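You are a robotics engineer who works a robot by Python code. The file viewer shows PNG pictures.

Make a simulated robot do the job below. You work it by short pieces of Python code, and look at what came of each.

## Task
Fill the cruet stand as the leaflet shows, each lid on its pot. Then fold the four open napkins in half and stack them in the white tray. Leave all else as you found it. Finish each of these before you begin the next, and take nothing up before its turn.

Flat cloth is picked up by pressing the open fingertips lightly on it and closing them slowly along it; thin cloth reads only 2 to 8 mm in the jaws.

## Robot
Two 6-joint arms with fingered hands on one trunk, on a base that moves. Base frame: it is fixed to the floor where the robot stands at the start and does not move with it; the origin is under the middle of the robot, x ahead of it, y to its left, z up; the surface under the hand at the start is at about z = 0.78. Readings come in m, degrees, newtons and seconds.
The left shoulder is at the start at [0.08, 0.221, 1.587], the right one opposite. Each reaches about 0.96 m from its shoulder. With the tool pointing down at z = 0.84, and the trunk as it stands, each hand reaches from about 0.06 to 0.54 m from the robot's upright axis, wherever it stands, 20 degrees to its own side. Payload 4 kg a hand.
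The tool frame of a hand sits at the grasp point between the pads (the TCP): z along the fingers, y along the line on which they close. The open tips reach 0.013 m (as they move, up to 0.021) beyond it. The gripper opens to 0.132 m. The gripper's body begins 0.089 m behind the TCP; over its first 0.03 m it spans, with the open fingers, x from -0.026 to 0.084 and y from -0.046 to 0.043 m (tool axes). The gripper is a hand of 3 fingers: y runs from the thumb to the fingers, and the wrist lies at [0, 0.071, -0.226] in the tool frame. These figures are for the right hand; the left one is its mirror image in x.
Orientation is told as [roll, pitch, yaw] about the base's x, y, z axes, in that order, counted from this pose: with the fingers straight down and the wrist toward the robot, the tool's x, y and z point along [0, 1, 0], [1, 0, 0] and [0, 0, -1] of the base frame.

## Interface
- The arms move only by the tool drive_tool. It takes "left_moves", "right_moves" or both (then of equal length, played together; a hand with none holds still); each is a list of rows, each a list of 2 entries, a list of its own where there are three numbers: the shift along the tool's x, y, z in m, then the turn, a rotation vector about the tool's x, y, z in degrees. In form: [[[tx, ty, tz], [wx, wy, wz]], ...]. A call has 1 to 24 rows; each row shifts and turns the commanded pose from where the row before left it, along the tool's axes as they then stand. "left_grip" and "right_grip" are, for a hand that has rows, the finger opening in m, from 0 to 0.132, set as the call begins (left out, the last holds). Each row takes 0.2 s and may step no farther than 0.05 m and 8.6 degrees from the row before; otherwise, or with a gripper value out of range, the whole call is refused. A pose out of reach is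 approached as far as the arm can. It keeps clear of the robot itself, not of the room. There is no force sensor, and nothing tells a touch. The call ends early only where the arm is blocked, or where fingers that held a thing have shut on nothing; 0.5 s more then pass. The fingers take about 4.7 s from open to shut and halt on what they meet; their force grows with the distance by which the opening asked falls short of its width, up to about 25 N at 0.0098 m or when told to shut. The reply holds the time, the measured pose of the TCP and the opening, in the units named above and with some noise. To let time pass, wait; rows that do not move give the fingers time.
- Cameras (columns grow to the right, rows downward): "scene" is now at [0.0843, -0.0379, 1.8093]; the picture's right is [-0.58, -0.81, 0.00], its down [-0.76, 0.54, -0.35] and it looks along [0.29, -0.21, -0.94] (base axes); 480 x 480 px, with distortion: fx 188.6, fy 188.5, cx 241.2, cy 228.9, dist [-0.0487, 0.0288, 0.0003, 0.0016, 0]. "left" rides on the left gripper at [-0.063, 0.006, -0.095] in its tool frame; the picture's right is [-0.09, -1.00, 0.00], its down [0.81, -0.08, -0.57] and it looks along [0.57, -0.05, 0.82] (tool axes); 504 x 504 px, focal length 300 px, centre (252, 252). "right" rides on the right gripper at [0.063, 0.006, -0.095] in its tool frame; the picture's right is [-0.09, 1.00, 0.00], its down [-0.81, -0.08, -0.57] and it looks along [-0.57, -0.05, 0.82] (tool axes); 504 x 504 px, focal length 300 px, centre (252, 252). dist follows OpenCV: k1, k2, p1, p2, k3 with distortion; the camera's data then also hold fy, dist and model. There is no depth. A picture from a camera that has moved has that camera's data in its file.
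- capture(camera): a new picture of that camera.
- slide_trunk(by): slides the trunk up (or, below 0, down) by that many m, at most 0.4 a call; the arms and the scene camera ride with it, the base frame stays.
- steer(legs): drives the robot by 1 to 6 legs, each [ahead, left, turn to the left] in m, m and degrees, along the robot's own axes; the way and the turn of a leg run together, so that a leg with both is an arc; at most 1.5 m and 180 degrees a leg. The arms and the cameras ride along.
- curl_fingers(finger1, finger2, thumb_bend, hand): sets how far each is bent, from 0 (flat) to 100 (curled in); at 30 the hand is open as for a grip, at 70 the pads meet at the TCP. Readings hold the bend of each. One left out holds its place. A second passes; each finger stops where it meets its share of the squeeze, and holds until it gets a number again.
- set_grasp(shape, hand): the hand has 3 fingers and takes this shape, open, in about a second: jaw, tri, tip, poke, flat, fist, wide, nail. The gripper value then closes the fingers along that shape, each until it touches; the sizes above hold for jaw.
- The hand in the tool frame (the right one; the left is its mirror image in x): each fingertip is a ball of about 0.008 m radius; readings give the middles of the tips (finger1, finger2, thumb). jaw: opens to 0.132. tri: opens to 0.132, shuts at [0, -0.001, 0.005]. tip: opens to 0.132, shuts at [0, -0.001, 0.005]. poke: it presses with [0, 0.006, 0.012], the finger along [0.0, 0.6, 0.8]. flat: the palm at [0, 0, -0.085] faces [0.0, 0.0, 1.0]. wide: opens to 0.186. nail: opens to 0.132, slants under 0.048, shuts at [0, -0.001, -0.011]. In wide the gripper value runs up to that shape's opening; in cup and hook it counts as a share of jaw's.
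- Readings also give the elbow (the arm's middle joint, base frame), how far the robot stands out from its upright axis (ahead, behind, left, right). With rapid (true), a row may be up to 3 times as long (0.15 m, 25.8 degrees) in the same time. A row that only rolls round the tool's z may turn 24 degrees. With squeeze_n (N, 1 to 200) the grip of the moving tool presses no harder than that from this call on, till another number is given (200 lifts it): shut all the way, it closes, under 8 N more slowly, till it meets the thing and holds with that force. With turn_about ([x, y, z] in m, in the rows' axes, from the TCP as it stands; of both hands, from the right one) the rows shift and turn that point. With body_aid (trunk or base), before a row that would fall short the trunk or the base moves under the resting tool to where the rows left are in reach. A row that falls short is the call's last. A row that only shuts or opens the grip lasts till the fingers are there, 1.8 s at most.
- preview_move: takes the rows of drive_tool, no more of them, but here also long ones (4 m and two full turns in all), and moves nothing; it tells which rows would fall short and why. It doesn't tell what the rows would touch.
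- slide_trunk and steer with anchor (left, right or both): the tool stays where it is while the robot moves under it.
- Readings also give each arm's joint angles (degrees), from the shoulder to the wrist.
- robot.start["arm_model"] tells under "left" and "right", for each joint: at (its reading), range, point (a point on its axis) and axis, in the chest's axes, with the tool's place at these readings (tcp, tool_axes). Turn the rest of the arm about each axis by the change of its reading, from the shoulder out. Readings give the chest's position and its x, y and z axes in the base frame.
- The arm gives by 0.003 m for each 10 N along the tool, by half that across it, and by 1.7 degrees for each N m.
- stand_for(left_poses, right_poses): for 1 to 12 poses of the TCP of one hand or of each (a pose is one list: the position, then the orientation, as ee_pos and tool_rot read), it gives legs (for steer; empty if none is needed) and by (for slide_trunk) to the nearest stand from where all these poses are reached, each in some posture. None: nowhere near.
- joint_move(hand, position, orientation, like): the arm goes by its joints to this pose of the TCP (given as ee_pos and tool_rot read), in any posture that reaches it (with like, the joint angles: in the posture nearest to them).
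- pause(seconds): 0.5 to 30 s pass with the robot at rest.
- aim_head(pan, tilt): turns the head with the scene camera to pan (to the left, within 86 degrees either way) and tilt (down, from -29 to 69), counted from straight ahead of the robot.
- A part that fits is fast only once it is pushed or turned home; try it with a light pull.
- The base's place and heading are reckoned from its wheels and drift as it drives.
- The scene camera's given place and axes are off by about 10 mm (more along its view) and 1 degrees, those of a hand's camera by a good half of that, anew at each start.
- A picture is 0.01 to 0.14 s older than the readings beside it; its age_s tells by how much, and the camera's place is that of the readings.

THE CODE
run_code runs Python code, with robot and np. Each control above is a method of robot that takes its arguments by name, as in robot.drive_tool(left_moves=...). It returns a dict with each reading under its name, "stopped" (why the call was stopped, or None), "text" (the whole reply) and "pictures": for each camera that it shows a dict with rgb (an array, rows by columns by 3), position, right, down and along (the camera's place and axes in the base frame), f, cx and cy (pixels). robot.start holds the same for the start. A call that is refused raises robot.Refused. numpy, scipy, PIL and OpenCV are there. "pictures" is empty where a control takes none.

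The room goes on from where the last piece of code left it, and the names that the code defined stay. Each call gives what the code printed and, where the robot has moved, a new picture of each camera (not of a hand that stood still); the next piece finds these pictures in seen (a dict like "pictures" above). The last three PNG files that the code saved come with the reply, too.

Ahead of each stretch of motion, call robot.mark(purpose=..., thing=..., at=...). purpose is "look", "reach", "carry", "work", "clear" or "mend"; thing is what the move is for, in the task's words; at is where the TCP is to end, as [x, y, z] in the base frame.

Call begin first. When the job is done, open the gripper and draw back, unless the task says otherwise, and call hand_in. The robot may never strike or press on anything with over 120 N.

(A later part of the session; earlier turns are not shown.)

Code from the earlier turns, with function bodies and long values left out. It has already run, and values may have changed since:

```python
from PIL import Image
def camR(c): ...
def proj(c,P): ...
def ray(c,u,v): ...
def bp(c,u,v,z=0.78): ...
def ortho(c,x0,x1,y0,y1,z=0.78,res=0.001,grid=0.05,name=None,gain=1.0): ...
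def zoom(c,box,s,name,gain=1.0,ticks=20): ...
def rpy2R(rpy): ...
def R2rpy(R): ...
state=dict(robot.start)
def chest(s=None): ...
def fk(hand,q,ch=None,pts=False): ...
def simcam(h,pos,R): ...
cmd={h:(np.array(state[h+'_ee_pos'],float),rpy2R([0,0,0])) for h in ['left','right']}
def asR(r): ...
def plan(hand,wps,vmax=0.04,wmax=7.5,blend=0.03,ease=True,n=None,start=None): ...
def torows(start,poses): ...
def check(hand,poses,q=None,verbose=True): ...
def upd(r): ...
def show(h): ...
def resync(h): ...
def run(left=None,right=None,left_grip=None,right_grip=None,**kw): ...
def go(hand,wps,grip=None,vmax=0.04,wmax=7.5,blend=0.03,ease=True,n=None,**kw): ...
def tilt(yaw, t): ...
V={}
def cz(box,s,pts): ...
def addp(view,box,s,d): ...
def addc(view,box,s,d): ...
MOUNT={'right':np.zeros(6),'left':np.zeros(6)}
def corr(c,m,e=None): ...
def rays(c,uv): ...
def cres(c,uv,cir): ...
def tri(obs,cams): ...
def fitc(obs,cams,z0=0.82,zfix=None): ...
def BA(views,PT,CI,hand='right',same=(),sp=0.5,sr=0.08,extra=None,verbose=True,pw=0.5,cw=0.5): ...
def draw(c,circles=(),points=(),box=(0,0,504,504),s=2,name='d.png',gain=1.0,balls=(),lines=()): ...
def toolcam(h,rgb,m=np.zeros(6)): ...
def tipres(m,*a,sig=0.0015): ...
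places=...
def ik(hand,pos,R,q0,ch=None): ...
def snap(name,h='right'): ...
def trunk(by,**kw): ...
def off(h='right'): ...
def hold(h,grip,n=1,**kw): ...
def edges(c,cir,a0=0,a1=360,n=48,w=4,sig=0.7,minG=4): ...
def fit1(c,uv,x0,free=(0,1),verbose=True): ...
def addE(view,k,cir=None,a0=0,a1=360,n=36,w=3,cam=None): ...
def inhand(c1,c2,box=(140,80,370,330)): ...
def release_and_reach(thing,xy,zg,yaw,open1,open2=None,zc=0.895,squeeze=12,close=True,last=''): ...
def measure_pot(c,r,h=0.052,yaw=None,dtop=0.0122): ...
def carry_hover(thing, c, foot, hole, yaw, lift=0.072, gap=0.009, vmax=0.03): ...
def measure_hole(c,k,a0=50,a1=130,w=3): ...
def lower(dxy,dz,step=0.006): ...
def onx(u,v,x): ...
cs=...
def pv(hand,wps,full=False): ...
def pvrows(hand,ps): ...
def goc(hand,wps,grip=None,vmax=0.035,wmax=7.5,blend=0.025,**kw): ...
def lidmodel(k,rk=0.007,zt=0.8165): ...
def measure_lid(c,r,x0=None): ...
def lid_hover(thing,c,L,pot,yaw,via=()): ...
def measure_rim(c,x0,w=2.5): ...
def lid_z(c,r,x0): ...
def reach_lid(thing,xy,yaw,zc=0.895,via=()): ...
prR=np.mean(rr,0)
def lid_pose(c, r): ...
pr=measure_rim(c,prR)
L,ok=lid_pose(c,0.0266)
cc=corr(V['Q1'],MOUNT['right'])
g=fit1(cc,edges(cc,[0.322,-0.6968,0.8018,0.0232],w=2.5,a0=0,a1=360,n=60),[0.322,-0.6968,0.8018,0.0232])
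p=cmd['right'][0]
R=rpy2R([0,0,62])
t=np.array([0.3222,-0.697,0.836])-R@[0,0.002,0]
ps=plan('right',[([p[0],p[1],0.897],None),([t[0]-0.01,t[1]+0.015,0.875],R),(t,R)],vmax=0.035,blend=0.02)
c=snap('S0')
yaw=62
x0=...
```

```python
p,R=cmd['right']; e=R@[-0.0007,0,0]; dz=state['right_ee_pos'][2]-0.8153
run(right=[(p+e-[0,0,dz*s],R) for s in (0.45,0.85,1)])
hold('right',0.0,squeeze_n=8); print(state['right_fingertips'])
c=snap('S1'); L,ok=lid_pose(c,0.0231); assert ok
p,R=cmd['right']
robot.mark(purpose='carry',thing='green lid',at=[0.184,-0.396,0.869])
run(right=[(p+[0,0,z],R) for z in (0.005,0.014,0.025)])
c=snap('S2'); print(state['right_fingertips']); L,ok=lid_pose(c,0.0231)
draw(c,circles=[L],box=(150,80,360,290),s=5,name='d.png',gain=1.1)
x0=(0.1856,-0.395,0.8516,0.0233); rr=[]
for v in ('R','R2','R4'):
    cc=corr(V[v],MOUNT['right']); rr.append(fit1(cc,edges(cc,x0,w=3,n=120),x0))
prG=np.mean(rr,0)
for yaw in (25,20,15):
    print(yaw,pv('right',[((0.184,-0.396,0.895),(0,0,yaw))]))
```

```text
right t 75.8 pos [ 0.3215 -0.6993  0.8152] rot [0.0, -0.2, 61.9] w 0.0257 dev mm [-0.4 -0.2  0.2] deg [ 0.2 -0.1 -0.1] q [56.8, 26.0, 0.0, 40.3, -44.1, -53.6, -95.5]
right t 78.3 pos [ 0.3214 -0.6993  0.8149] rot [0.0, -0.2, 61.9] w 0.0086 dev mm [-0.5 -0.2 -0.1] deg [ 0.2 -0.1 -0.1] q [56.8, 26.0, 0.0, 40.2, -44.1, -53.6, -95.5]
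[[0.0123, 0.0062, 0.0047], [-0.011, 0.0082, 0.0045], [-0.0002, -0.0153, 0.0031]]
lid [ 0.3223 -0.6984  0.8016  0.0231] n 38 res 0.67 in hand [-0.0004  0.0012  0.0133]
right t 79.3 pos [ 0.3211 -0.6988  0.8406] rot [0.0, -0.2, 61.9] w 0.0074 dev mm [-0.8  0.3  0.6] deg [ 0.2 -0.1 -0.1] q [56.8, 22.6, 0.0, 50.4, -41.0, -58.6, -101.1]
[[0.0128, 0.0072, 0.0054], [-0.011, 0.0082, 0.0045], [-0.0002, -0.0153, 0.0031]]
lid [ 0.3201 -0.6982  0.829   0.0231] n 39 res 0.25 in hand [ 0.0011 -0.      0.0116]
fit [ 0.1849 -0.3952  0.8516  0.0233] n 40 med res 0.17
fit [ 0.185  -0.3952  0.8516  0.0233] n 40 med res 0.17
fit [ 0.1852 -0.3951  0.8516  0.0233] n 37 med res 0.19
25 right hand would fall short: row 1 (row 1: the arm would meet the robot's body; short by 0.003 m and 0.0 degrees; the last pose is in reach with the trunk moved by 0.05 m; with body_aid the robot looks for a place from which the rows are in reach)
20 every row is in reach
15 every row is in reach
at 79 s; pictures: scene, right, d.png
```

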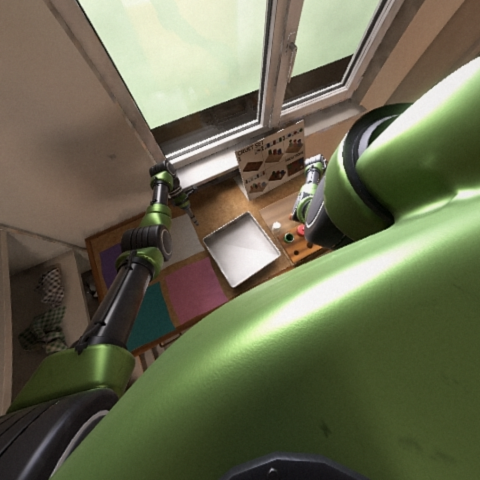

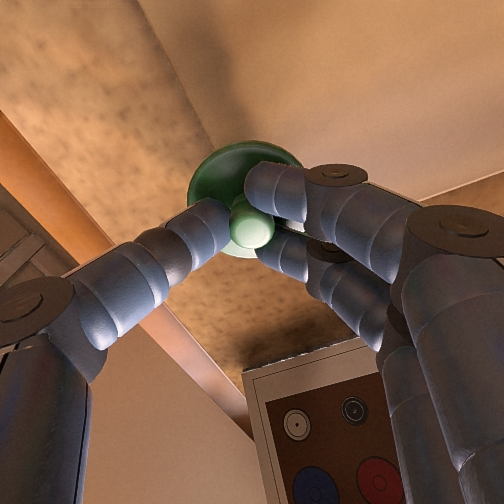

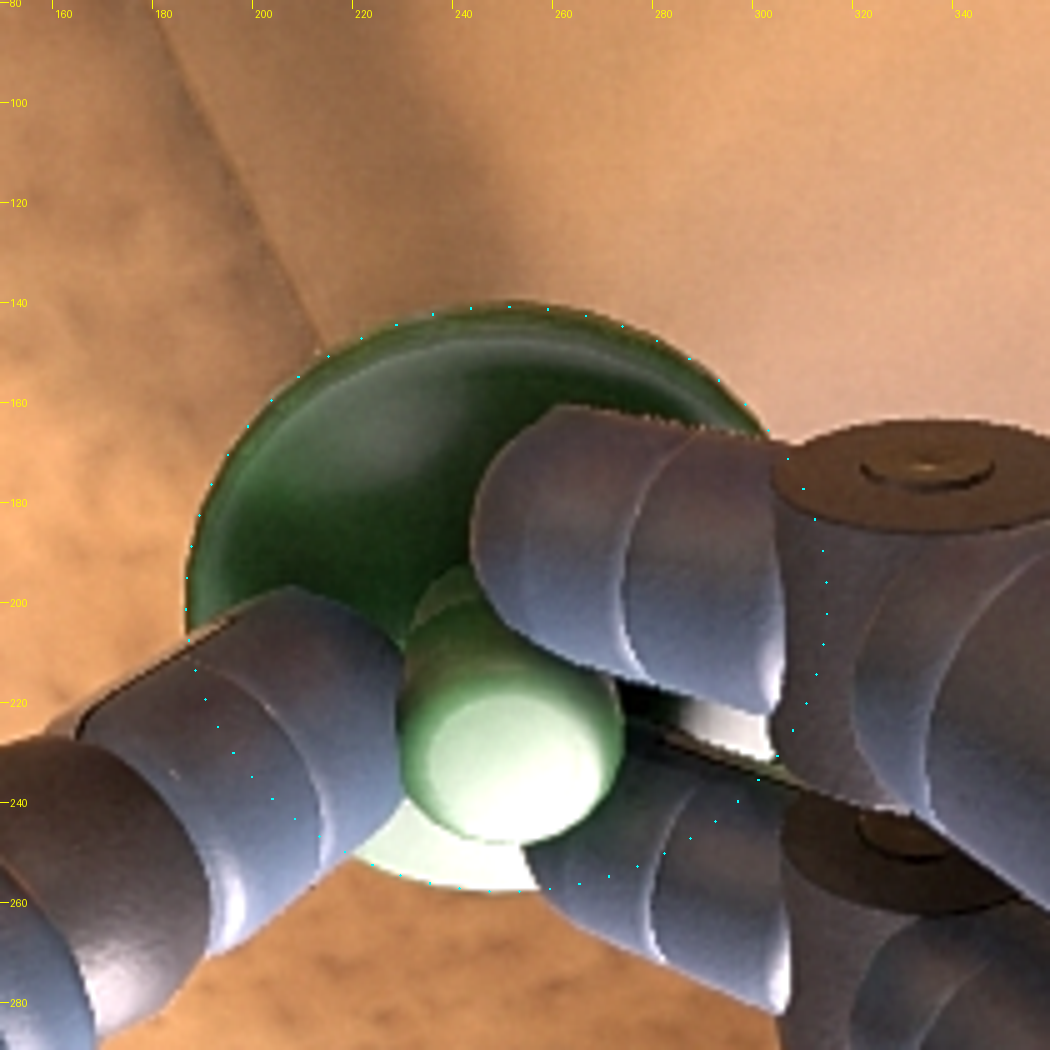

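```python
Lh=np.r_[c['tcp']+c['R']@[0.0,-0.0003,0.013],0.0231]
lid_hover('green lid',c,Lh,prG,20,via=[(0.235,-0.48,28)])
c=snap('S3'); L,ok=lid_pose(c,0.0231); pr=measure_rim(c,prG); print(ok,state['right_fingertips'])
L=measure_lid(c,0.0231,np.r_[L[:2],c['tcp'][2]-0.0132,0.0231])
draw(c,circles=[L,pr],box=(150,80,360,290),s=5,name='d.png',gain=1.1)
```

```text
right n 15 err 0.0 jump 8 min [  41.  -22.    0.   54.  -40. -105. -107.] max [ 56.  22.   0. 109. -35. -61. -64.] end [  41.  -22.    0.  107.  -35. -104.  -64.]
right t 83.6 pos [ 0.1857 -0.3946  0.881 ] rot [-0.2, -0.1, 20.1] w 0.0074 dev mm [-0.4  0.8  0.3] deg [-0.2 -0.2  0.1] q [41.1, -23.1, 0.0, 107.9, -35.4, -103.5, -63.8]
lid [ 0.1872 -0.3917  0.8715  0.0231] n 31 res 0.83 in hand [0.0023 0.0024 0.0095]
fit [ 0.1847 -0.3949  0.8516  0.0233] n 24 med res 0.1
False [[0.0128, 0.0072, 0.0054], [-0.011, 0.0082, 0.0045], [-0.0002, -0.0153, 0.0031]]
fit [ 0.1851 -0.3932  0.8678  0.0231] n 29 med res 0.52
at 84 s; pictures: scene, right, d.png
```

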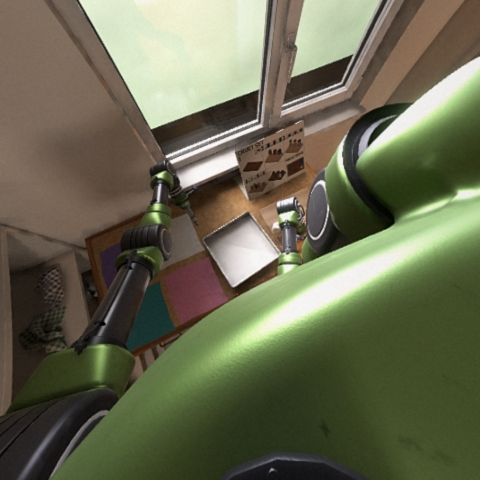

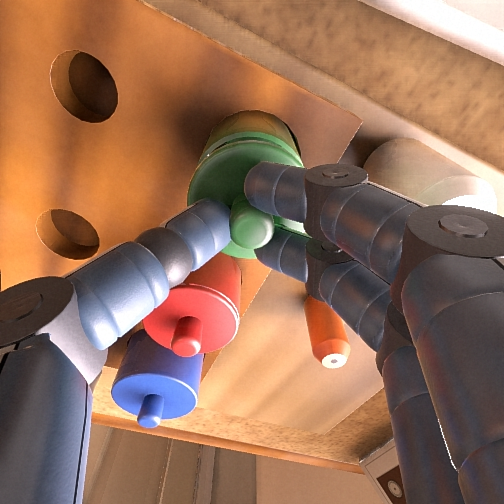

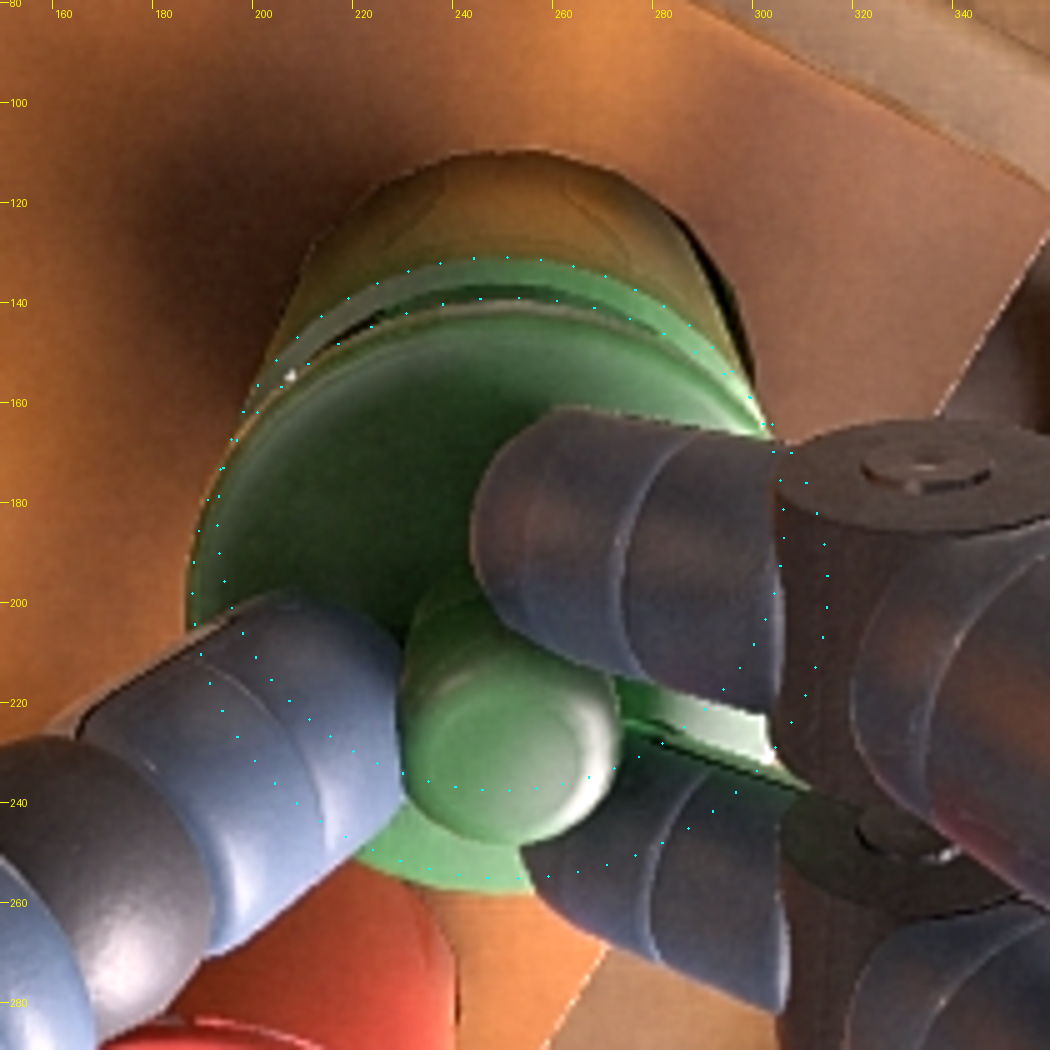

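```python
uv=np.array(cz((150,80),5,[(510,308),(490,893),(184,600),(370,868),(300,378),(700,375)]))
L=fit1(c,uv,L,free=(0,1,3)); print(c['R'].T@(L[:3]-c['tcp']))
dxy=pr[:2]-L[:2]; print(dxy); assert np.linalg.norm(dxy)<0.002
lower(dxy,0.0143,step=0.004)
c=snap('S4'); L,ok=lid_pose(c,0.0231)
draw(c,circles=[L],box=(150,80,360,290),s=5,name='d2.png',gain=1.1)
print(off())
assert off()[2]<0.003
robot.mark(purpose='clear',thing='green lid',at=list(cmd['right'][0]+[0,0,0.025]))
hold('right',0.03)
c=snap('S5'); L,ok=lid_pose(c,0.0231)
draw(c,circles=[L],box=(150,80,360,290),s=5,name='d.png',gain=1.1)
```

```text
fit [ 0.1849 -0.3945  0.8678  0.0234] n 6 med res 0.17
[ 0.0005 -0.0007  0.0132]
[-0.0001 -0.0004]
right t 84.9 pos [ 0.1857 -0.3957  0.8676] rot [-0.2, -0.1, 20.1] w 0.007 dev mm [-0.3  0.1  1.2] deg [-0.2 -0.2  0.1] q [41.4, -22.5, 0.0, 105.2, -35.2, -101.7, -62.7]
lid [ 0.1871 -0.3933  0.8574  0.0231] n 31 res 0.71 in hand [0.0018 0.0022 0.0102]
[-0.0003  0.0001  0.0012]
right t 86.8 pos [ 0.1856 -0.3957  0.8666] rot [-0.2, -0.1, 20.1] w 0.03 dev mm [-0.4  0.1  0.2] deg [-0.2 -0.2  0.1] q [41.3, -22.5, 0.0, 105.0, -35.2, -101.6, -62.6]
lid [ 0.186  -0.3948  0.8552  0.0231] n 36 res 0.26 in hand [0.0008 0.0006 0.0114]
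at 87 s; pictures: scene, right, d2.png, d.png
```

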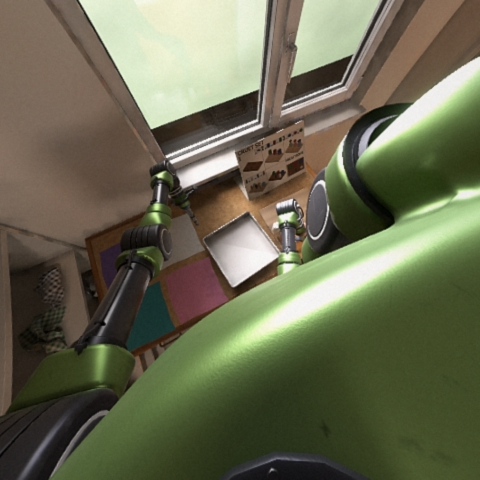

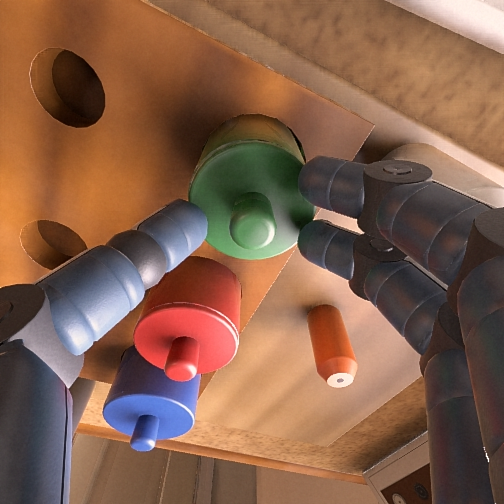

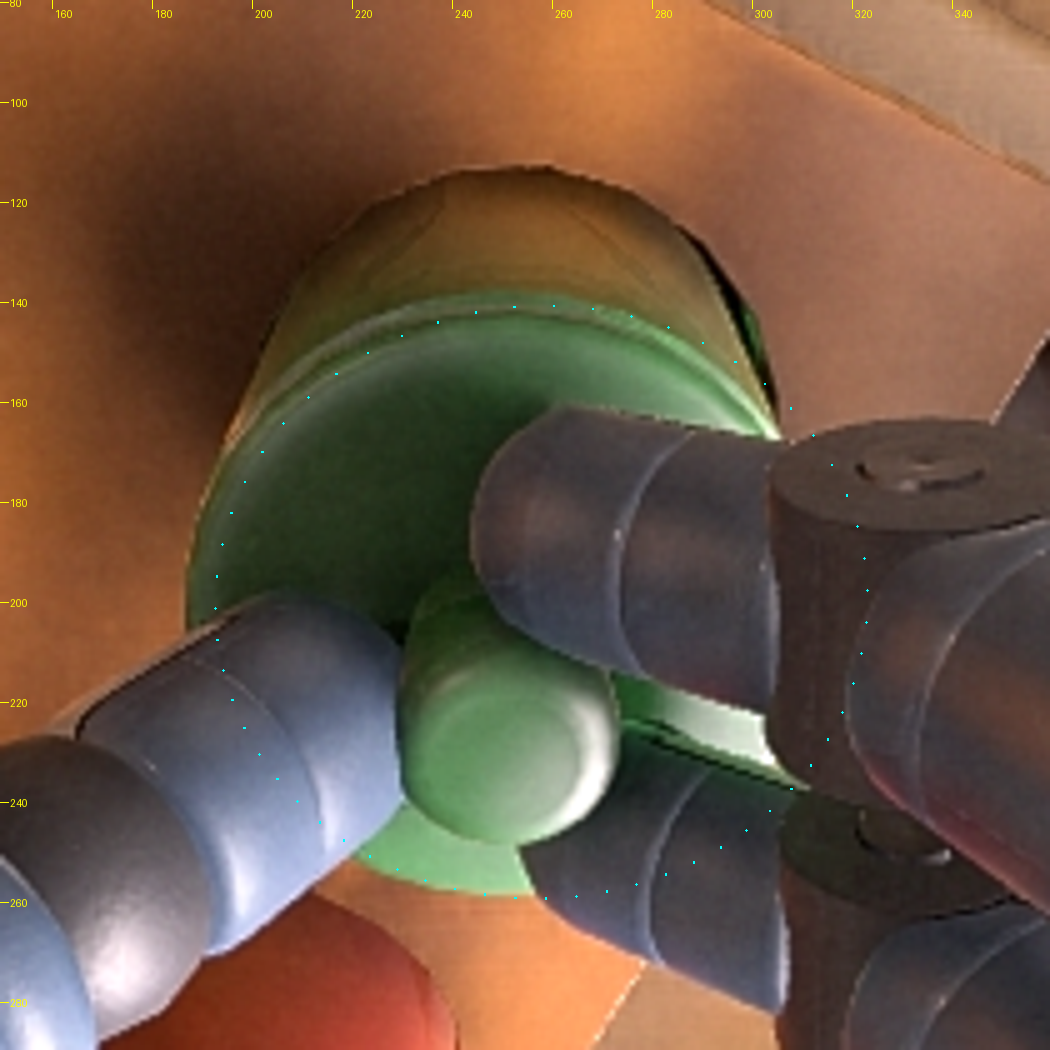

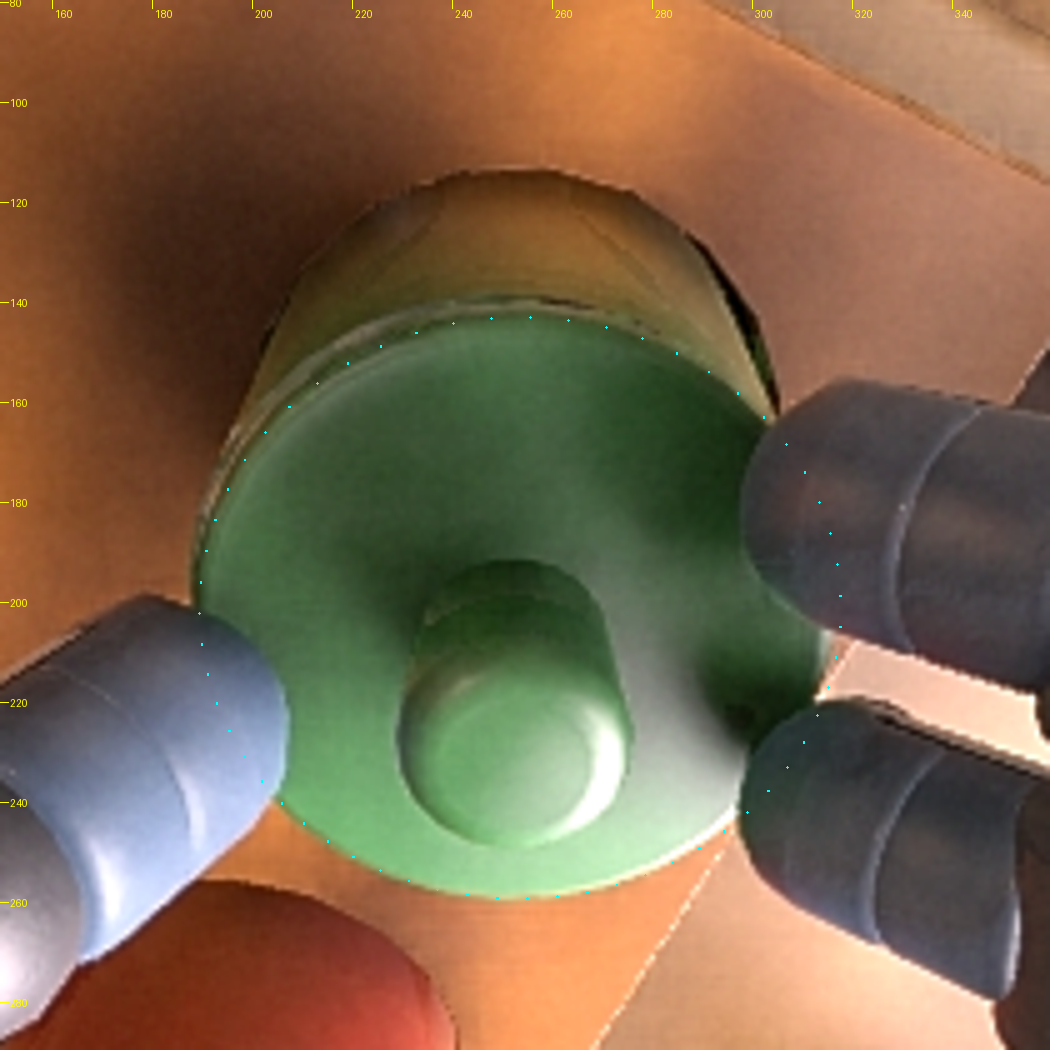

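```python
C_=lambda v,h='right':corr(V[v],MOUNT[h])
SH={}
def shaker_model(x,y,zt,r,rt,hc,h): return [(x,y,zt,rt),(x,y,zt-hc,r),(x,y,zt-h,r)]
a=draw(C_('A'),circles=shaker_model(0.271,-0.3852,0.8606,0.020,0.015,0.009,0.069),box=(330,0,430,90),s=6,name='d.png')
b=draw(C_('O'),circles=shaker_model(0.083,-0.639,0.8595,0.0165,0.0115,0.009,0.068),box=(0,170,150,305),s=4,name='d.png')
d=draw(C_('C'),circles=shaker_model(0.2703,-0.4994,0.8471,0.013,0.008,0.009,0.0555),box=(20,0,170,135),s=4,name='d.png')
Image.fromarray(np.hstack([np.array(x)[:540] for x in (a,b,d)])).save('d.png')
# tray's outer rim line: silhouettes on the cruet side
for v,pp in [('K',[(393,0),(504,168)]),('K2',[(364,0),(504,87)]),('A',[(461,0),(504,40)])]:
    print(v,[[bp(C_(v),*u,z)[:2].round(3).tolist() for u in pp] for z in (0.79,0.82,0.84)])
for dx in (0.12,0.16):
  for k,zs in (('hO',(0.84,0.9)),('hK',(0.85,0.9)),('hW',(0.85,0.9)),('orange',(0.83,0.92)),('black',(0.843,0.9))):
    o=[]
    for z in zs:
        pos=np.array([places[k][0]+dx,places[k][1],z]); q,e=ik('right',pos,rpy2R([0,0,45]),[40,0,0,80,-35,-95,-80.]); o.append((z,round(e),q.round().tolist()))
    print(dx,k,o)
```

```text
K [[[0.214, -0.318], [0.349, -0.326]], [[0.207, -0.327], [0.323, -0.334]], [[0.203, -0.333], [0.305, -0.339]]]
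K2 [[[0.206, -0.318], [0.286, -0.322]], [[0.198, -0.323], [0.264, -0.327]], [[0.194, -0.327], [0.249, -0.33]]]
A [[[0.332, -0.323], [0.391, -0.327]], [[0.318, -0.332], [0.372, -0.336]], [[0.309, -0.338], [0.36, -0.342]]]
0.12 hO [(0.84, 0, [30.0, -21.0, 0.0, 99.0, -38.0, -90.0, -71.0]), (0.9, 0, [30.0, -23.0, 0.0, 111.0, -39.0, -98.0, -77.0])]
0.12 hK [(0.85, 0, [47.0, -16.0, 0.0, 97.0, -40.0, -82.0, -86.0]), (0.9, 0, [47.0, -17.0, 0.0, 106.0, -40.0, -88.0, -91.0])]
0.12 hW [(0.85, 0, [59.0, -7.0, 0.0, 89.0, -40.0, -75.0, -96.0]), (0.9, 0, [59.0, -8.0, 0.0, 99.0, -39.0, -82.0, -101.0])]
0.12 orange [(0.83, 0, [32.0, 10.0, 0.0, 66.0, -39.0, -87.0, -71.0]), (0.92, 0, [32.0, 7.0, 0.0, 85.0, -40.0, -100.0, -82.0])]
0.12 black [(0.843, 0, [65.0, 4.0, 0.0, 76.0, -40.0, -69.0, -99.0]), (0.9, 0, [65.0, 3.0, 0.0, 87.0, -38.0, -77.0, -106.0])]
0.16 hO [(0.84, 0, [25.0, -16.0, 0.0, 95.0, -37.0, -94.0, -68.0]), (0.9, 0, [25.0, -18.0, 0.0, 107.0, -38.0, -102.0, -74.0])]
0.16 hK [(0.85, 0, [41.0, -11.0, 0.0, 93.0, -40.0, -86.0, -82.0]), (0.9, 0, [41.0, -13.0, 0.0, 103.0, -40.0, -92.0, -87.0])]
0.16 hW [(0.85, 0, [53.0, -4.0, 0.0, 86.0, -40.0, -79.0, -91.0]), (0.9, 0, [53.0, -5.0, 0.0, 95.0, -40.0, -85.0, -97.0])]
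0.16 orange [(0.83, 0, [30.0, 17.0, 0.0, 57.0, -38.0, -87.0, -68.0]), (0.92, 0, [30.0, 13.0, 0.0, 78.0, -39.0, -100.0, -79.0])]
0.16 black [(0.843, 0, [60.0, 7.0, 0.0, 72.0, -41.0, -72.0, -95.0]), (0.9, 0, [60.0, 5.0, 0.0, 84.0, -39.0, -80.0, -101.0])]
at 87 s; pictures: d.png
```

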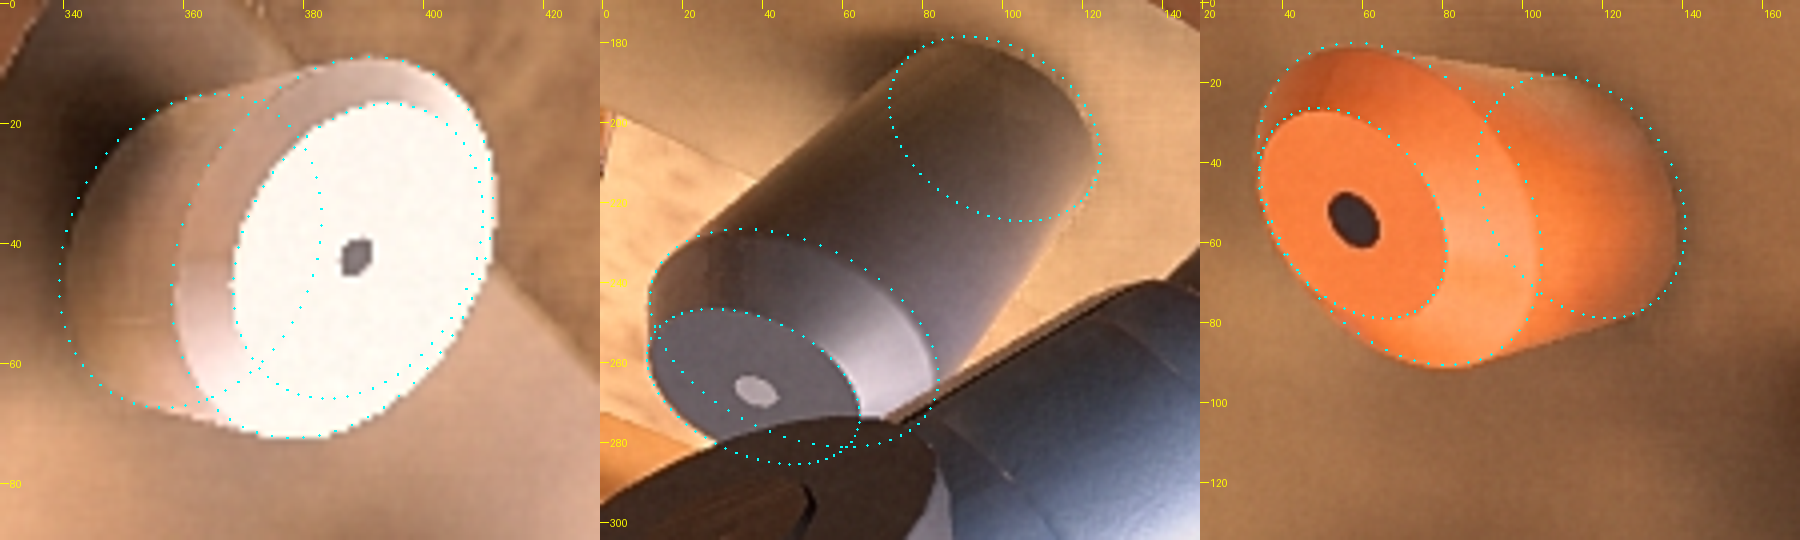

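```python
for z in (0.84,0.92): print(pv('right',[((0.1048+0.17,-0.382,z),(0,0,45))]))
print(pv('right',[((0.271,-0.385,0.9),(0,0,35)),((0.271,-0.385,0.935),(0,0,42))]))
SHK=dict(white=(0.020,0.015,0.0686),black=(0.0165,0.0115,0.0677),orange=(0.013,0.008,0.0553))
def shaker_pose(c,k,dtop=0.017,top=None):
    r,rt,h=SHK[k]; t=c['tcp']; yaw=R2rpy(c['R'])[2]
    x0=np.array([*(t+c['R']@[0,0.0015,-dtop]),rt]) if top is None else np.r_[top[:3],rt]
    for w in (7,3):
        uv=edges(c,x0,w=w,n=60,minG=2); x0=fit1(c,uv,x0,free=(0,1) if w>3 else (0,1,2),verbose=False)
    res=np.median(abs(cres(c,uv,x0)))
    f0=np.array([x0[0],x0[1],x0[2]-h,r]); uvb=edges(c,f0,yaw+30,yaw+150,24,w=3,minG=1.5); f=fit1(c,uvb,f0,verbose=False) if len(uvb)>5 else f0
    print('top',x0,'n',len(uv),'res',res.round(2),'in hand',c['R'].T@(x0[:3]-t),'foot',f,len(uvb))
    return x0,f
p=cmd['right'][0]; R=rpy2R([0,0,35]); t=np.array([0.271,-0.3852,0.8436])-R@[0,0.0015,0]-[-0.0005,0.0001,0.0002]
ps=plan('right',[([p[0],p[1],0.892],None),([t[0],t[1],0.892],R),(t,R)],vmax=0.022,blend=0.014); check('right',ps); assert pvrows('right',ps)
robot.mark(purpose='reach',thing='white shaker',at=[float(v) for v in t])
run(right=ps,right_grip=0.062)
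c=snap('T0'); top,f=shaker_pose(c,'white')
draw(c,circles=[top,f],box=(100,80,420,330),s=3.5,name='d.png',gain=1.0)
```

```text
every row is in reach
every row is in reach
every row is in reach
right n 8 err 0.0 jump 4 min [  27.  -22.    0.   94.  -36. -107.  -66.] max [  41.  -14.    0.  108.  -35. -100.  -62.] end [  27.  -14.    0.   94.  -35. -100.  -62.]
right t 88.9 pos [ 0.2704 -0.3858  0.8432] rot [0.1, 0.1, 34.9] w 0.0612 dev mm [ 0.1  0.4 -0.2] deg [ 0.   0.1 -0.1] q [26.6, -14.2, 0.0, 94.7, -35.1, -100.1, -61.7]
top [ 0.2712 -0.3854  0.8601  0.015 ] n 55 res 0.13 in hand [-0.0001  0.0008 -0.0169] foot [ 0.2716 -0.3862  0.7915  0.02  ] 24
at 89 s; pictures: scene, right, d.png
```

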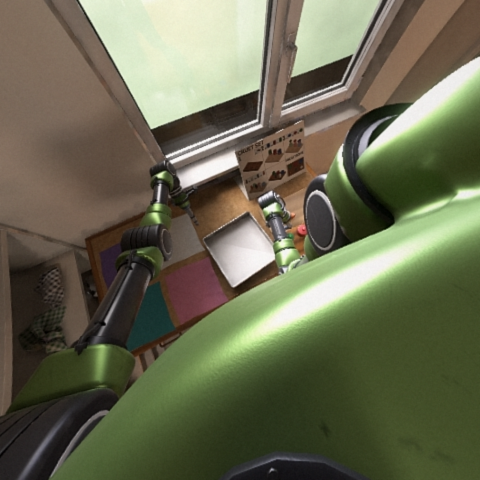

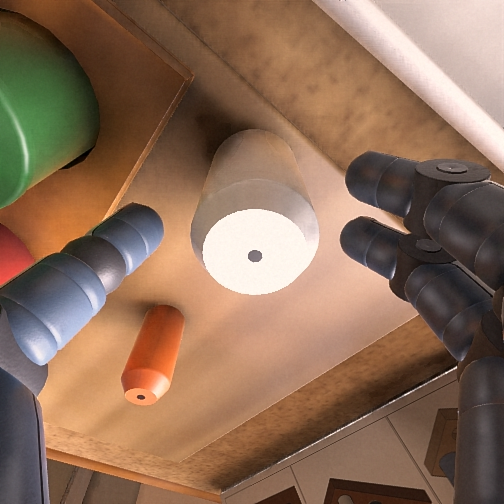

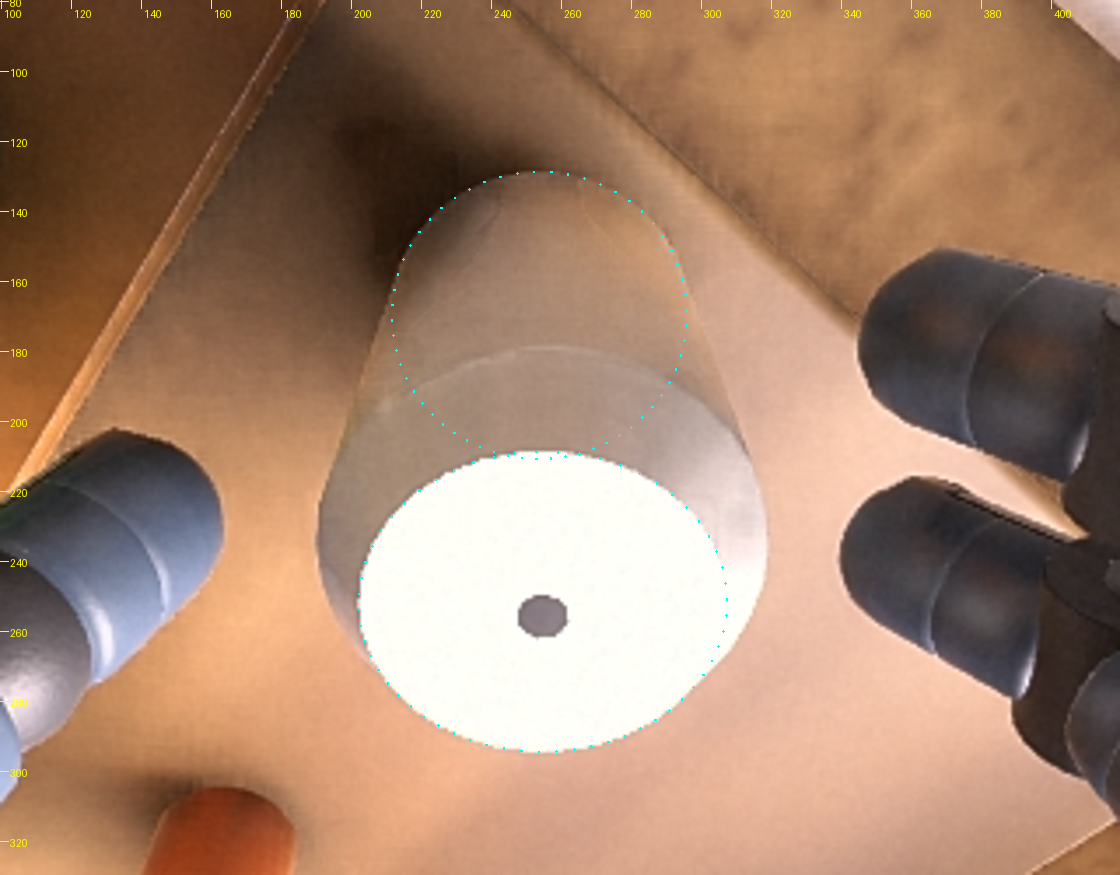

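```python
ref=(f-top)[:2]; refT=c['R'].T@np.r_[ref,0]
hold('right',0.0,squeeze_n=12); print(state['right_fingertips'])
c=snap('T1'); top,f=shaker_pose(c,'white')
robot.mark(purpose='carry',thing='white shaker',at=[0.077,-0.551,0.852])
p=cmd['right'][0]
goc('right',[(p+[0,0,0.03],None),(p+[0,0,0.092],(0,0,43))],vmax=0.03)
c=snap('T2'); top,f=shaker_pose(c,'white'); assert abs(top[2]-c['tcp'][2]-0.017)<0.003
def steer(legs,**kw):
    offs={h:rpy2R(state[h+'_tool_rot']).T@off(h) for h in cmd}
    r=upd(robot.steer(legs=legs,**kw))
    for h in cmd:
        resync(h); cmd[h]=(cmd[h][0]-cmd[h][1]@offs[h],cmd[h][1]); show(h)
    print(state['robot x, y, heading'],state['chest position'],r['stopped'])
    return r
r=steer([[-0.17,0,0]])
c=snap('T3'); top,f=shaker_pose(c,'white')
draw(c,circles=[top]+[cs[k] for k in cs if k[0]=='h'],s=2.4,name='d.png')
```

```text
right t 90.8 pos [ 0.2703 -0.3859  0.8429] rot [0.0, 0.1, 34.9] w 0.032 dev mm [ 0.   0.3 -0.5] deg [-0.1  0.1 -0.1] q [26.6, -14.2, 0.0, 94.7, -35.1, -100.1, -61.6]
[[0.0118, 0.0237, 0.0041], [-0.0127, 0.0239, 0.0065], [0.0003, -0.0247, 0.0044]]
top [ 0.2712 -0.3855  0.8603  0.015 ] n 59 res 0.13 in hand [-0.0001  0.001  -0.0174] foot [ 0.2712 -0.3865  0.7917  0.02  ] 24
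right n 5 err 0.0 jump 5 min [  26.  -17.    0.   97.  -39. -108.  -77.] max [  27.  -14.    0.  112.  -35. -102.  -63.] end [  26.  -17.    0.  112.  -39. -108.  -77.]
right t 92.4 pos [ 0.2701 -0.3863  0.9354] rot [0.2, 0.1, 43.0] w 0.0328 dev mm [-0.2 -0.1  0. ] deg [ 0.1  0.2 -0. ] q [25.8, -17.6, 0.0, 113.0, -39.0, -107.6, -77.0]
top [ 0.2712 -0.3855  0.953   0.015 ] n 54 res 0.26 in hand [-0.0001  0.0013 -0.0176] foot [ 0.2708 -0.3864  0.8844  0.02  ] 24
left t 94.7 pos [ 0.3904 -0.0533  0.9525] rot [0.2, 0.2, 0.1] w 0.1318 dev mm [-0.5  0.1  0.4] deg [0. 0. 0.] q [-26.4, 45.1, 0.0, 31.1, 17.9, -112.1, 27.8]
right t 94.7 pos [ 0.0989 -0.3866  0.935 ] rot [0.2, 0.2, 43.1] w 0.0328 dev mm [-0.2 -0.1  0. ] deg [0. 0. 0.] q [25.8, -17.6, 0.0, 112.9, -39.0, -107.7, -77.0]
[-0.1733, 0.0027, 0.1] [-0.1681, -0.0021, 1.5364] None
top [ 0.1001 -0.3858  0.9525  0.015 ] n 55 res 0.35 in hand [-0.0002  0.0014 -0.0175] foot [ 0.0996 -0.3866  0.8839  0.02  ] 24
at 95 s; pictures: scene, right, left, d.png
```

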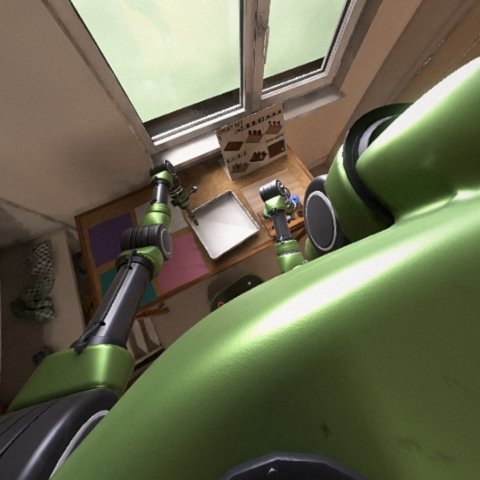

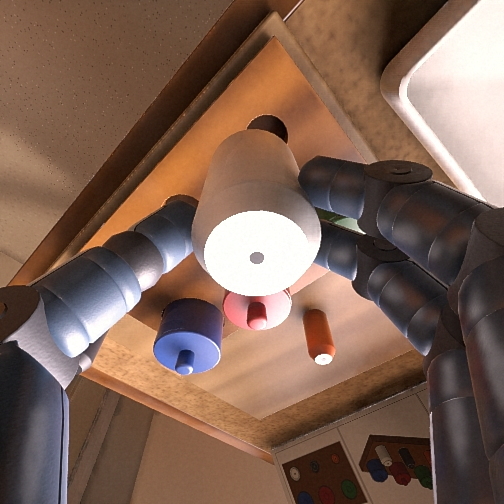

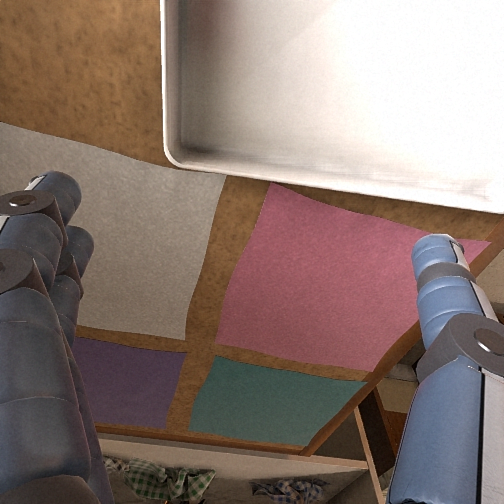

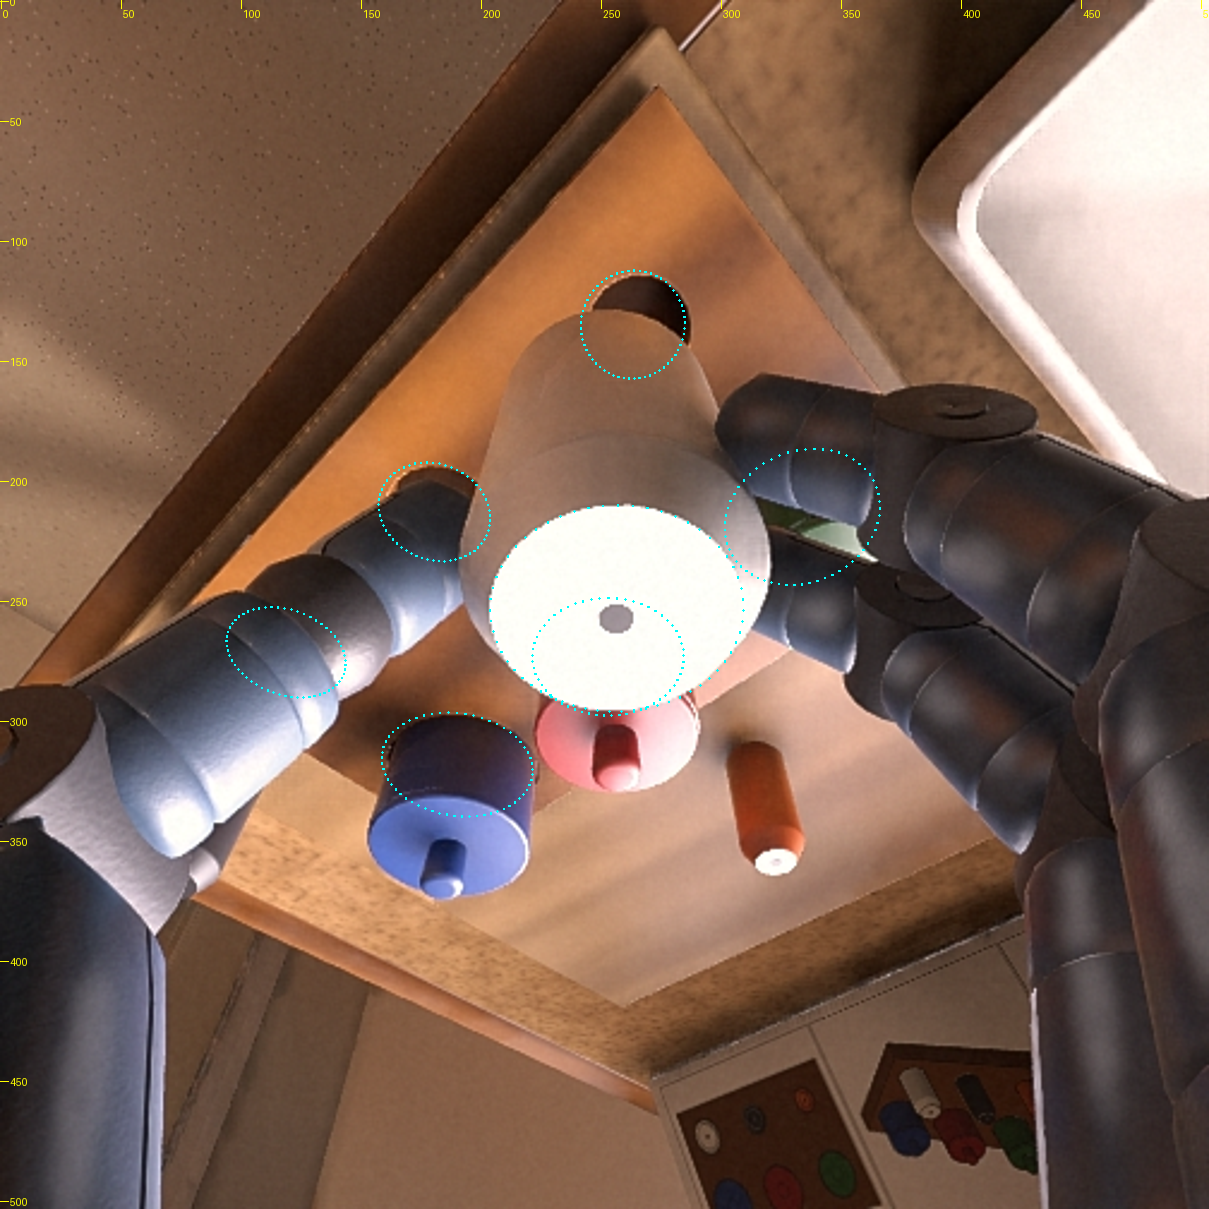

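```python
V['L2']=dict(seen['left']); V['SC2']=dict(seen['scene'])
uv=np.array(cz((0,0),2.4,[(640,274),(592,305),(689,325),(670,286),(607,286)]))
h0=fit1(c,uv,cs['hO']); h0=fit1(c,edges(c,h0,43+20,43+150,20,w=2),h0)
b0=np.array([0.1596,-0.5622,0.8546,0.0296]); b1=fit1(c,edges(c,b0+[0.002,0,0,0],w=2.5),b0)
print(h0-cs['hO'],b1-b0)
SHIFT=np.r_[(h0-cs['hO'])[:2],0,0]
cs0=dict(cs)
for k in cs0: cs[k]=cs0[k]+SHIFT
def shaker_hover(thing,c,top,f,k,hole,yaw,lift=None):
    r,rt,h=SHK[k]; ft=c['R'].T@(np.array([f[0],f[1],top[2]-h])-c['tcp'])-refT; R=rpy2R([0,0,yaw]); p=cmd['right'][0]; d=off()
    t=np.array([hole[0],hole[1],0.8157+0.009])-R@ft-d
    robot.mark(purpose='carry',thing=thing,at=[float(t[0]),float(t[1]),float(t[2]-0.025)])
    w=[([p[0],p[1],p[2]+lift],None)] if lift else []
    zc=p[2]+lift if lift else t[2]+0.025
    goc('right',w+[([t[0],t[1],zc],R),(t,R)],vmax=0.03,blend=0.02)
shaker_hover('white shaker',c,top,f,'white',cs['hW'],45)
c=snap('T4'); top,f=shaker_pose(c,'white'); hh=measure_hole(c,'hW',a0=30,a1=150); print(cs['hW'])
draw(c,circles=[top,f,hh,cs['hK']],box=(100,0,504,330),s=3,name='d.png')
```

```text
fit [ 0.1064 -0.3822  0.8157  0.0143] n 5 med res 0.12
fit [ 0.107  -0.3821  0.8157  0.0143] n 20 med res 0.08
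fit [ 0.1631 -0.5619  0.8546  0.0296] n 48 med res 0.23
[0.0022 0.0001 0.     0.    ] [0.0035 0.0003 0.     0.    ]
right n 8 err 0.0 jump 5 min [  29.  -16.    0.   89.  -40. -105.  -94.] max [ 52.  -3.   0. 111. -39. -83. -79.] end [ 52.  -3.   0.  89. -40. -83. -93.]
right t 96.8 pos [ 0.0788 -0.5505  0.8761] rot [0.2, 0.0, 44.8] w 0.0328 dev mm [-1.4  0.1  0.3] deg [ 0.1  0.1 -0.2] q [51.8, -3.5, 0.0, 90.3, -40.0, -83.4, -93.0]
top [ 0.08   -0.5496  0.8937  0.015 ] n 55 res 0.24 in hand [-0.0002  0.0015 -0.0176] foot [ 0.0795 -0.5505  0.8251  0.02  ] 24
fit [ 0.0809 -0.5499  0.8157  0.0212] n 18 med res 0.2
[ 0.0805 -0.55    0.8157  0.0212]
at 97 s; pictures: scene, right, d.png
```

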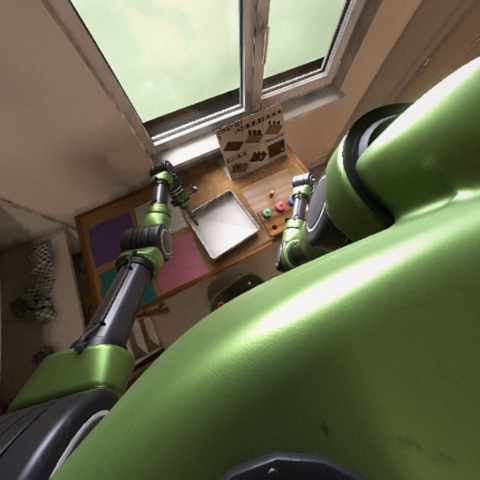

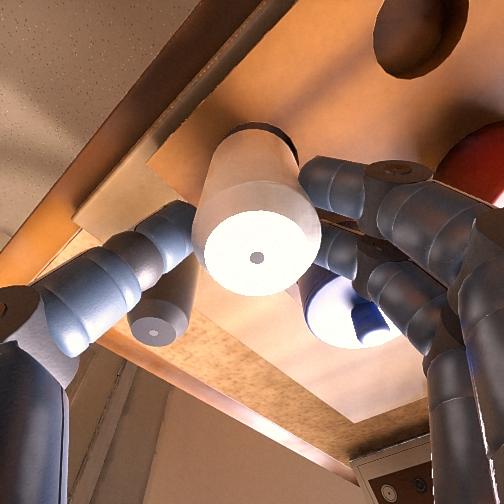

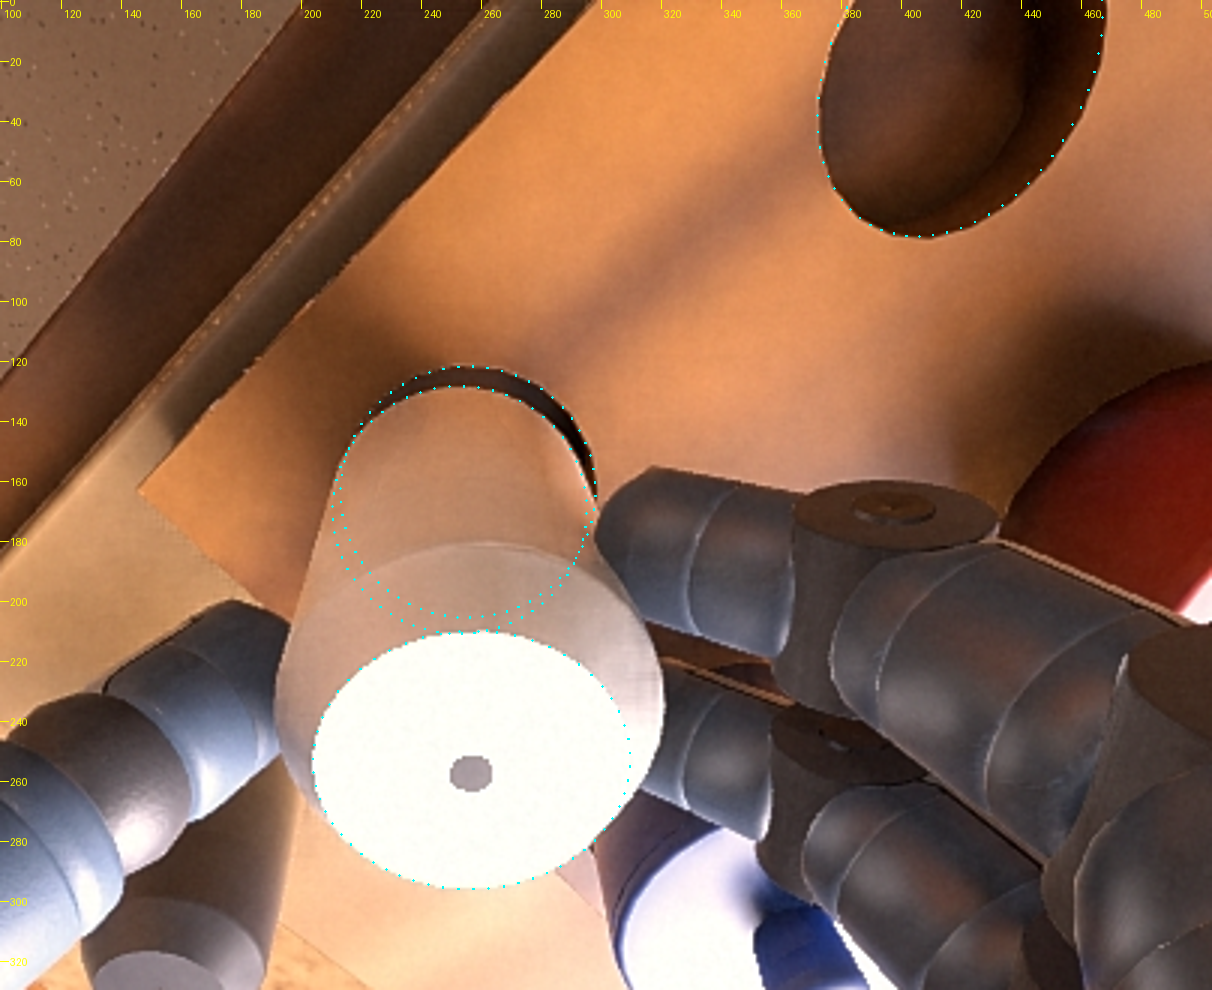

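```python
lower((0.0016,-0.0001),0.0258)
c=snap('T5'); top,f=shaker_pose(c,'white'); assert top[2]<0.8705
d=rays(C_('T4'),[(154,333)])[0]; print('black',bp(C_('T4'),154,333,0.8595))
def reach_shaker(thing,xy,ztop,yaw,open1,open2,last,zc=0.905):
    p=cmd['right'][0]; R=rpy2R([0,0,yaw]); t=np.array([xy[0],xy[1],ztop-0.017])-R@[0,0.0015,0]-[-0.0012,0.0001,0.0002]
    ps=plan('right',[([p[0],p[1],zc],None),([t[0],t[1],zc],R),(t,R)],vmax=0.032,blend=0.018); check('right',ps); assert pvrows('right',ps)
    robot.mark(purpose='clear',thing=last,at=list(p+[0,0,0.04]))
    hold('right',open1)
    robot.mark(purpose='reach',thing=thing,at=[float(v) for v in t])
    run(right=ps,right_grip=open2)
reach_shaker('black shaker',(0.0857,-0.6389),0.8595,42,0.054,None,'white shaker')
c=snap('U0'); top,f=shaker_pose(c,'black')
draw(c,circles=[top,f],box=(100,80,420,330),s=3.5,name='d.png',gain=1.0)
```

```text
right t 98.4 pos [ 0.081  -0.5509  0.8506] rot [0.1, 0.1, 44.8] w 0.0328 dev mm [-0.8 -0.2  0.6] deg [ 0.   0.1 -0.2] q [51.6, -2.4, 0.0, 84.9, -40.5, -80.2, -89.9]
top [ 0.0821 -0.5502  0.8682  0.015 ] n 55 res 0.25 in hand [-0.0002  0.0013 -0.0176] foot [ 0.0823 -0.5511  0.7996  0.02  ] 15
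black [ 0.0866 -0.6392  0.8595]
right n 8 err 0.0 jump 7 min [ 51.  -3.   0.  67. -41. -86. -97.] max [ 58.  11.   0.  93. -40. -74. -90.] end [ 58.  11.   0.  67. -41. -74. -90.]
right t 99.5 pos [ 0.081  -0.5508  0.8507] rot [0.1, 0.1, 44.8] w 0.0534 dev mm [-0.8 -0.1  0.7] deg [ 0.   0.1 -0.2] q [51.6, -2.4, 0.0, 84.9, -40.5, -80.2, -89.9]
right t 101.7 pos [ 0.0847 -0.6397  0.8426] rot [-0.1, -0.3, 42.0] w 0.0534 dev mm [-1.1  0.3  0.3] deg [ 0.1 -0.3 -0. ] q [58.6, 10.5, 0.0, 68.2, -40.6, -74.4, -90.6]
top [ 0.0863 -0.6388  0.8599  0.0115] n 60 res 0.13 in hand [-0.0004  0.0019 -0.0173] foot [ 0.0868 -0.6391  0.7922  0.0165] 22
at 102 s; pictures: scene, right, d.png
```

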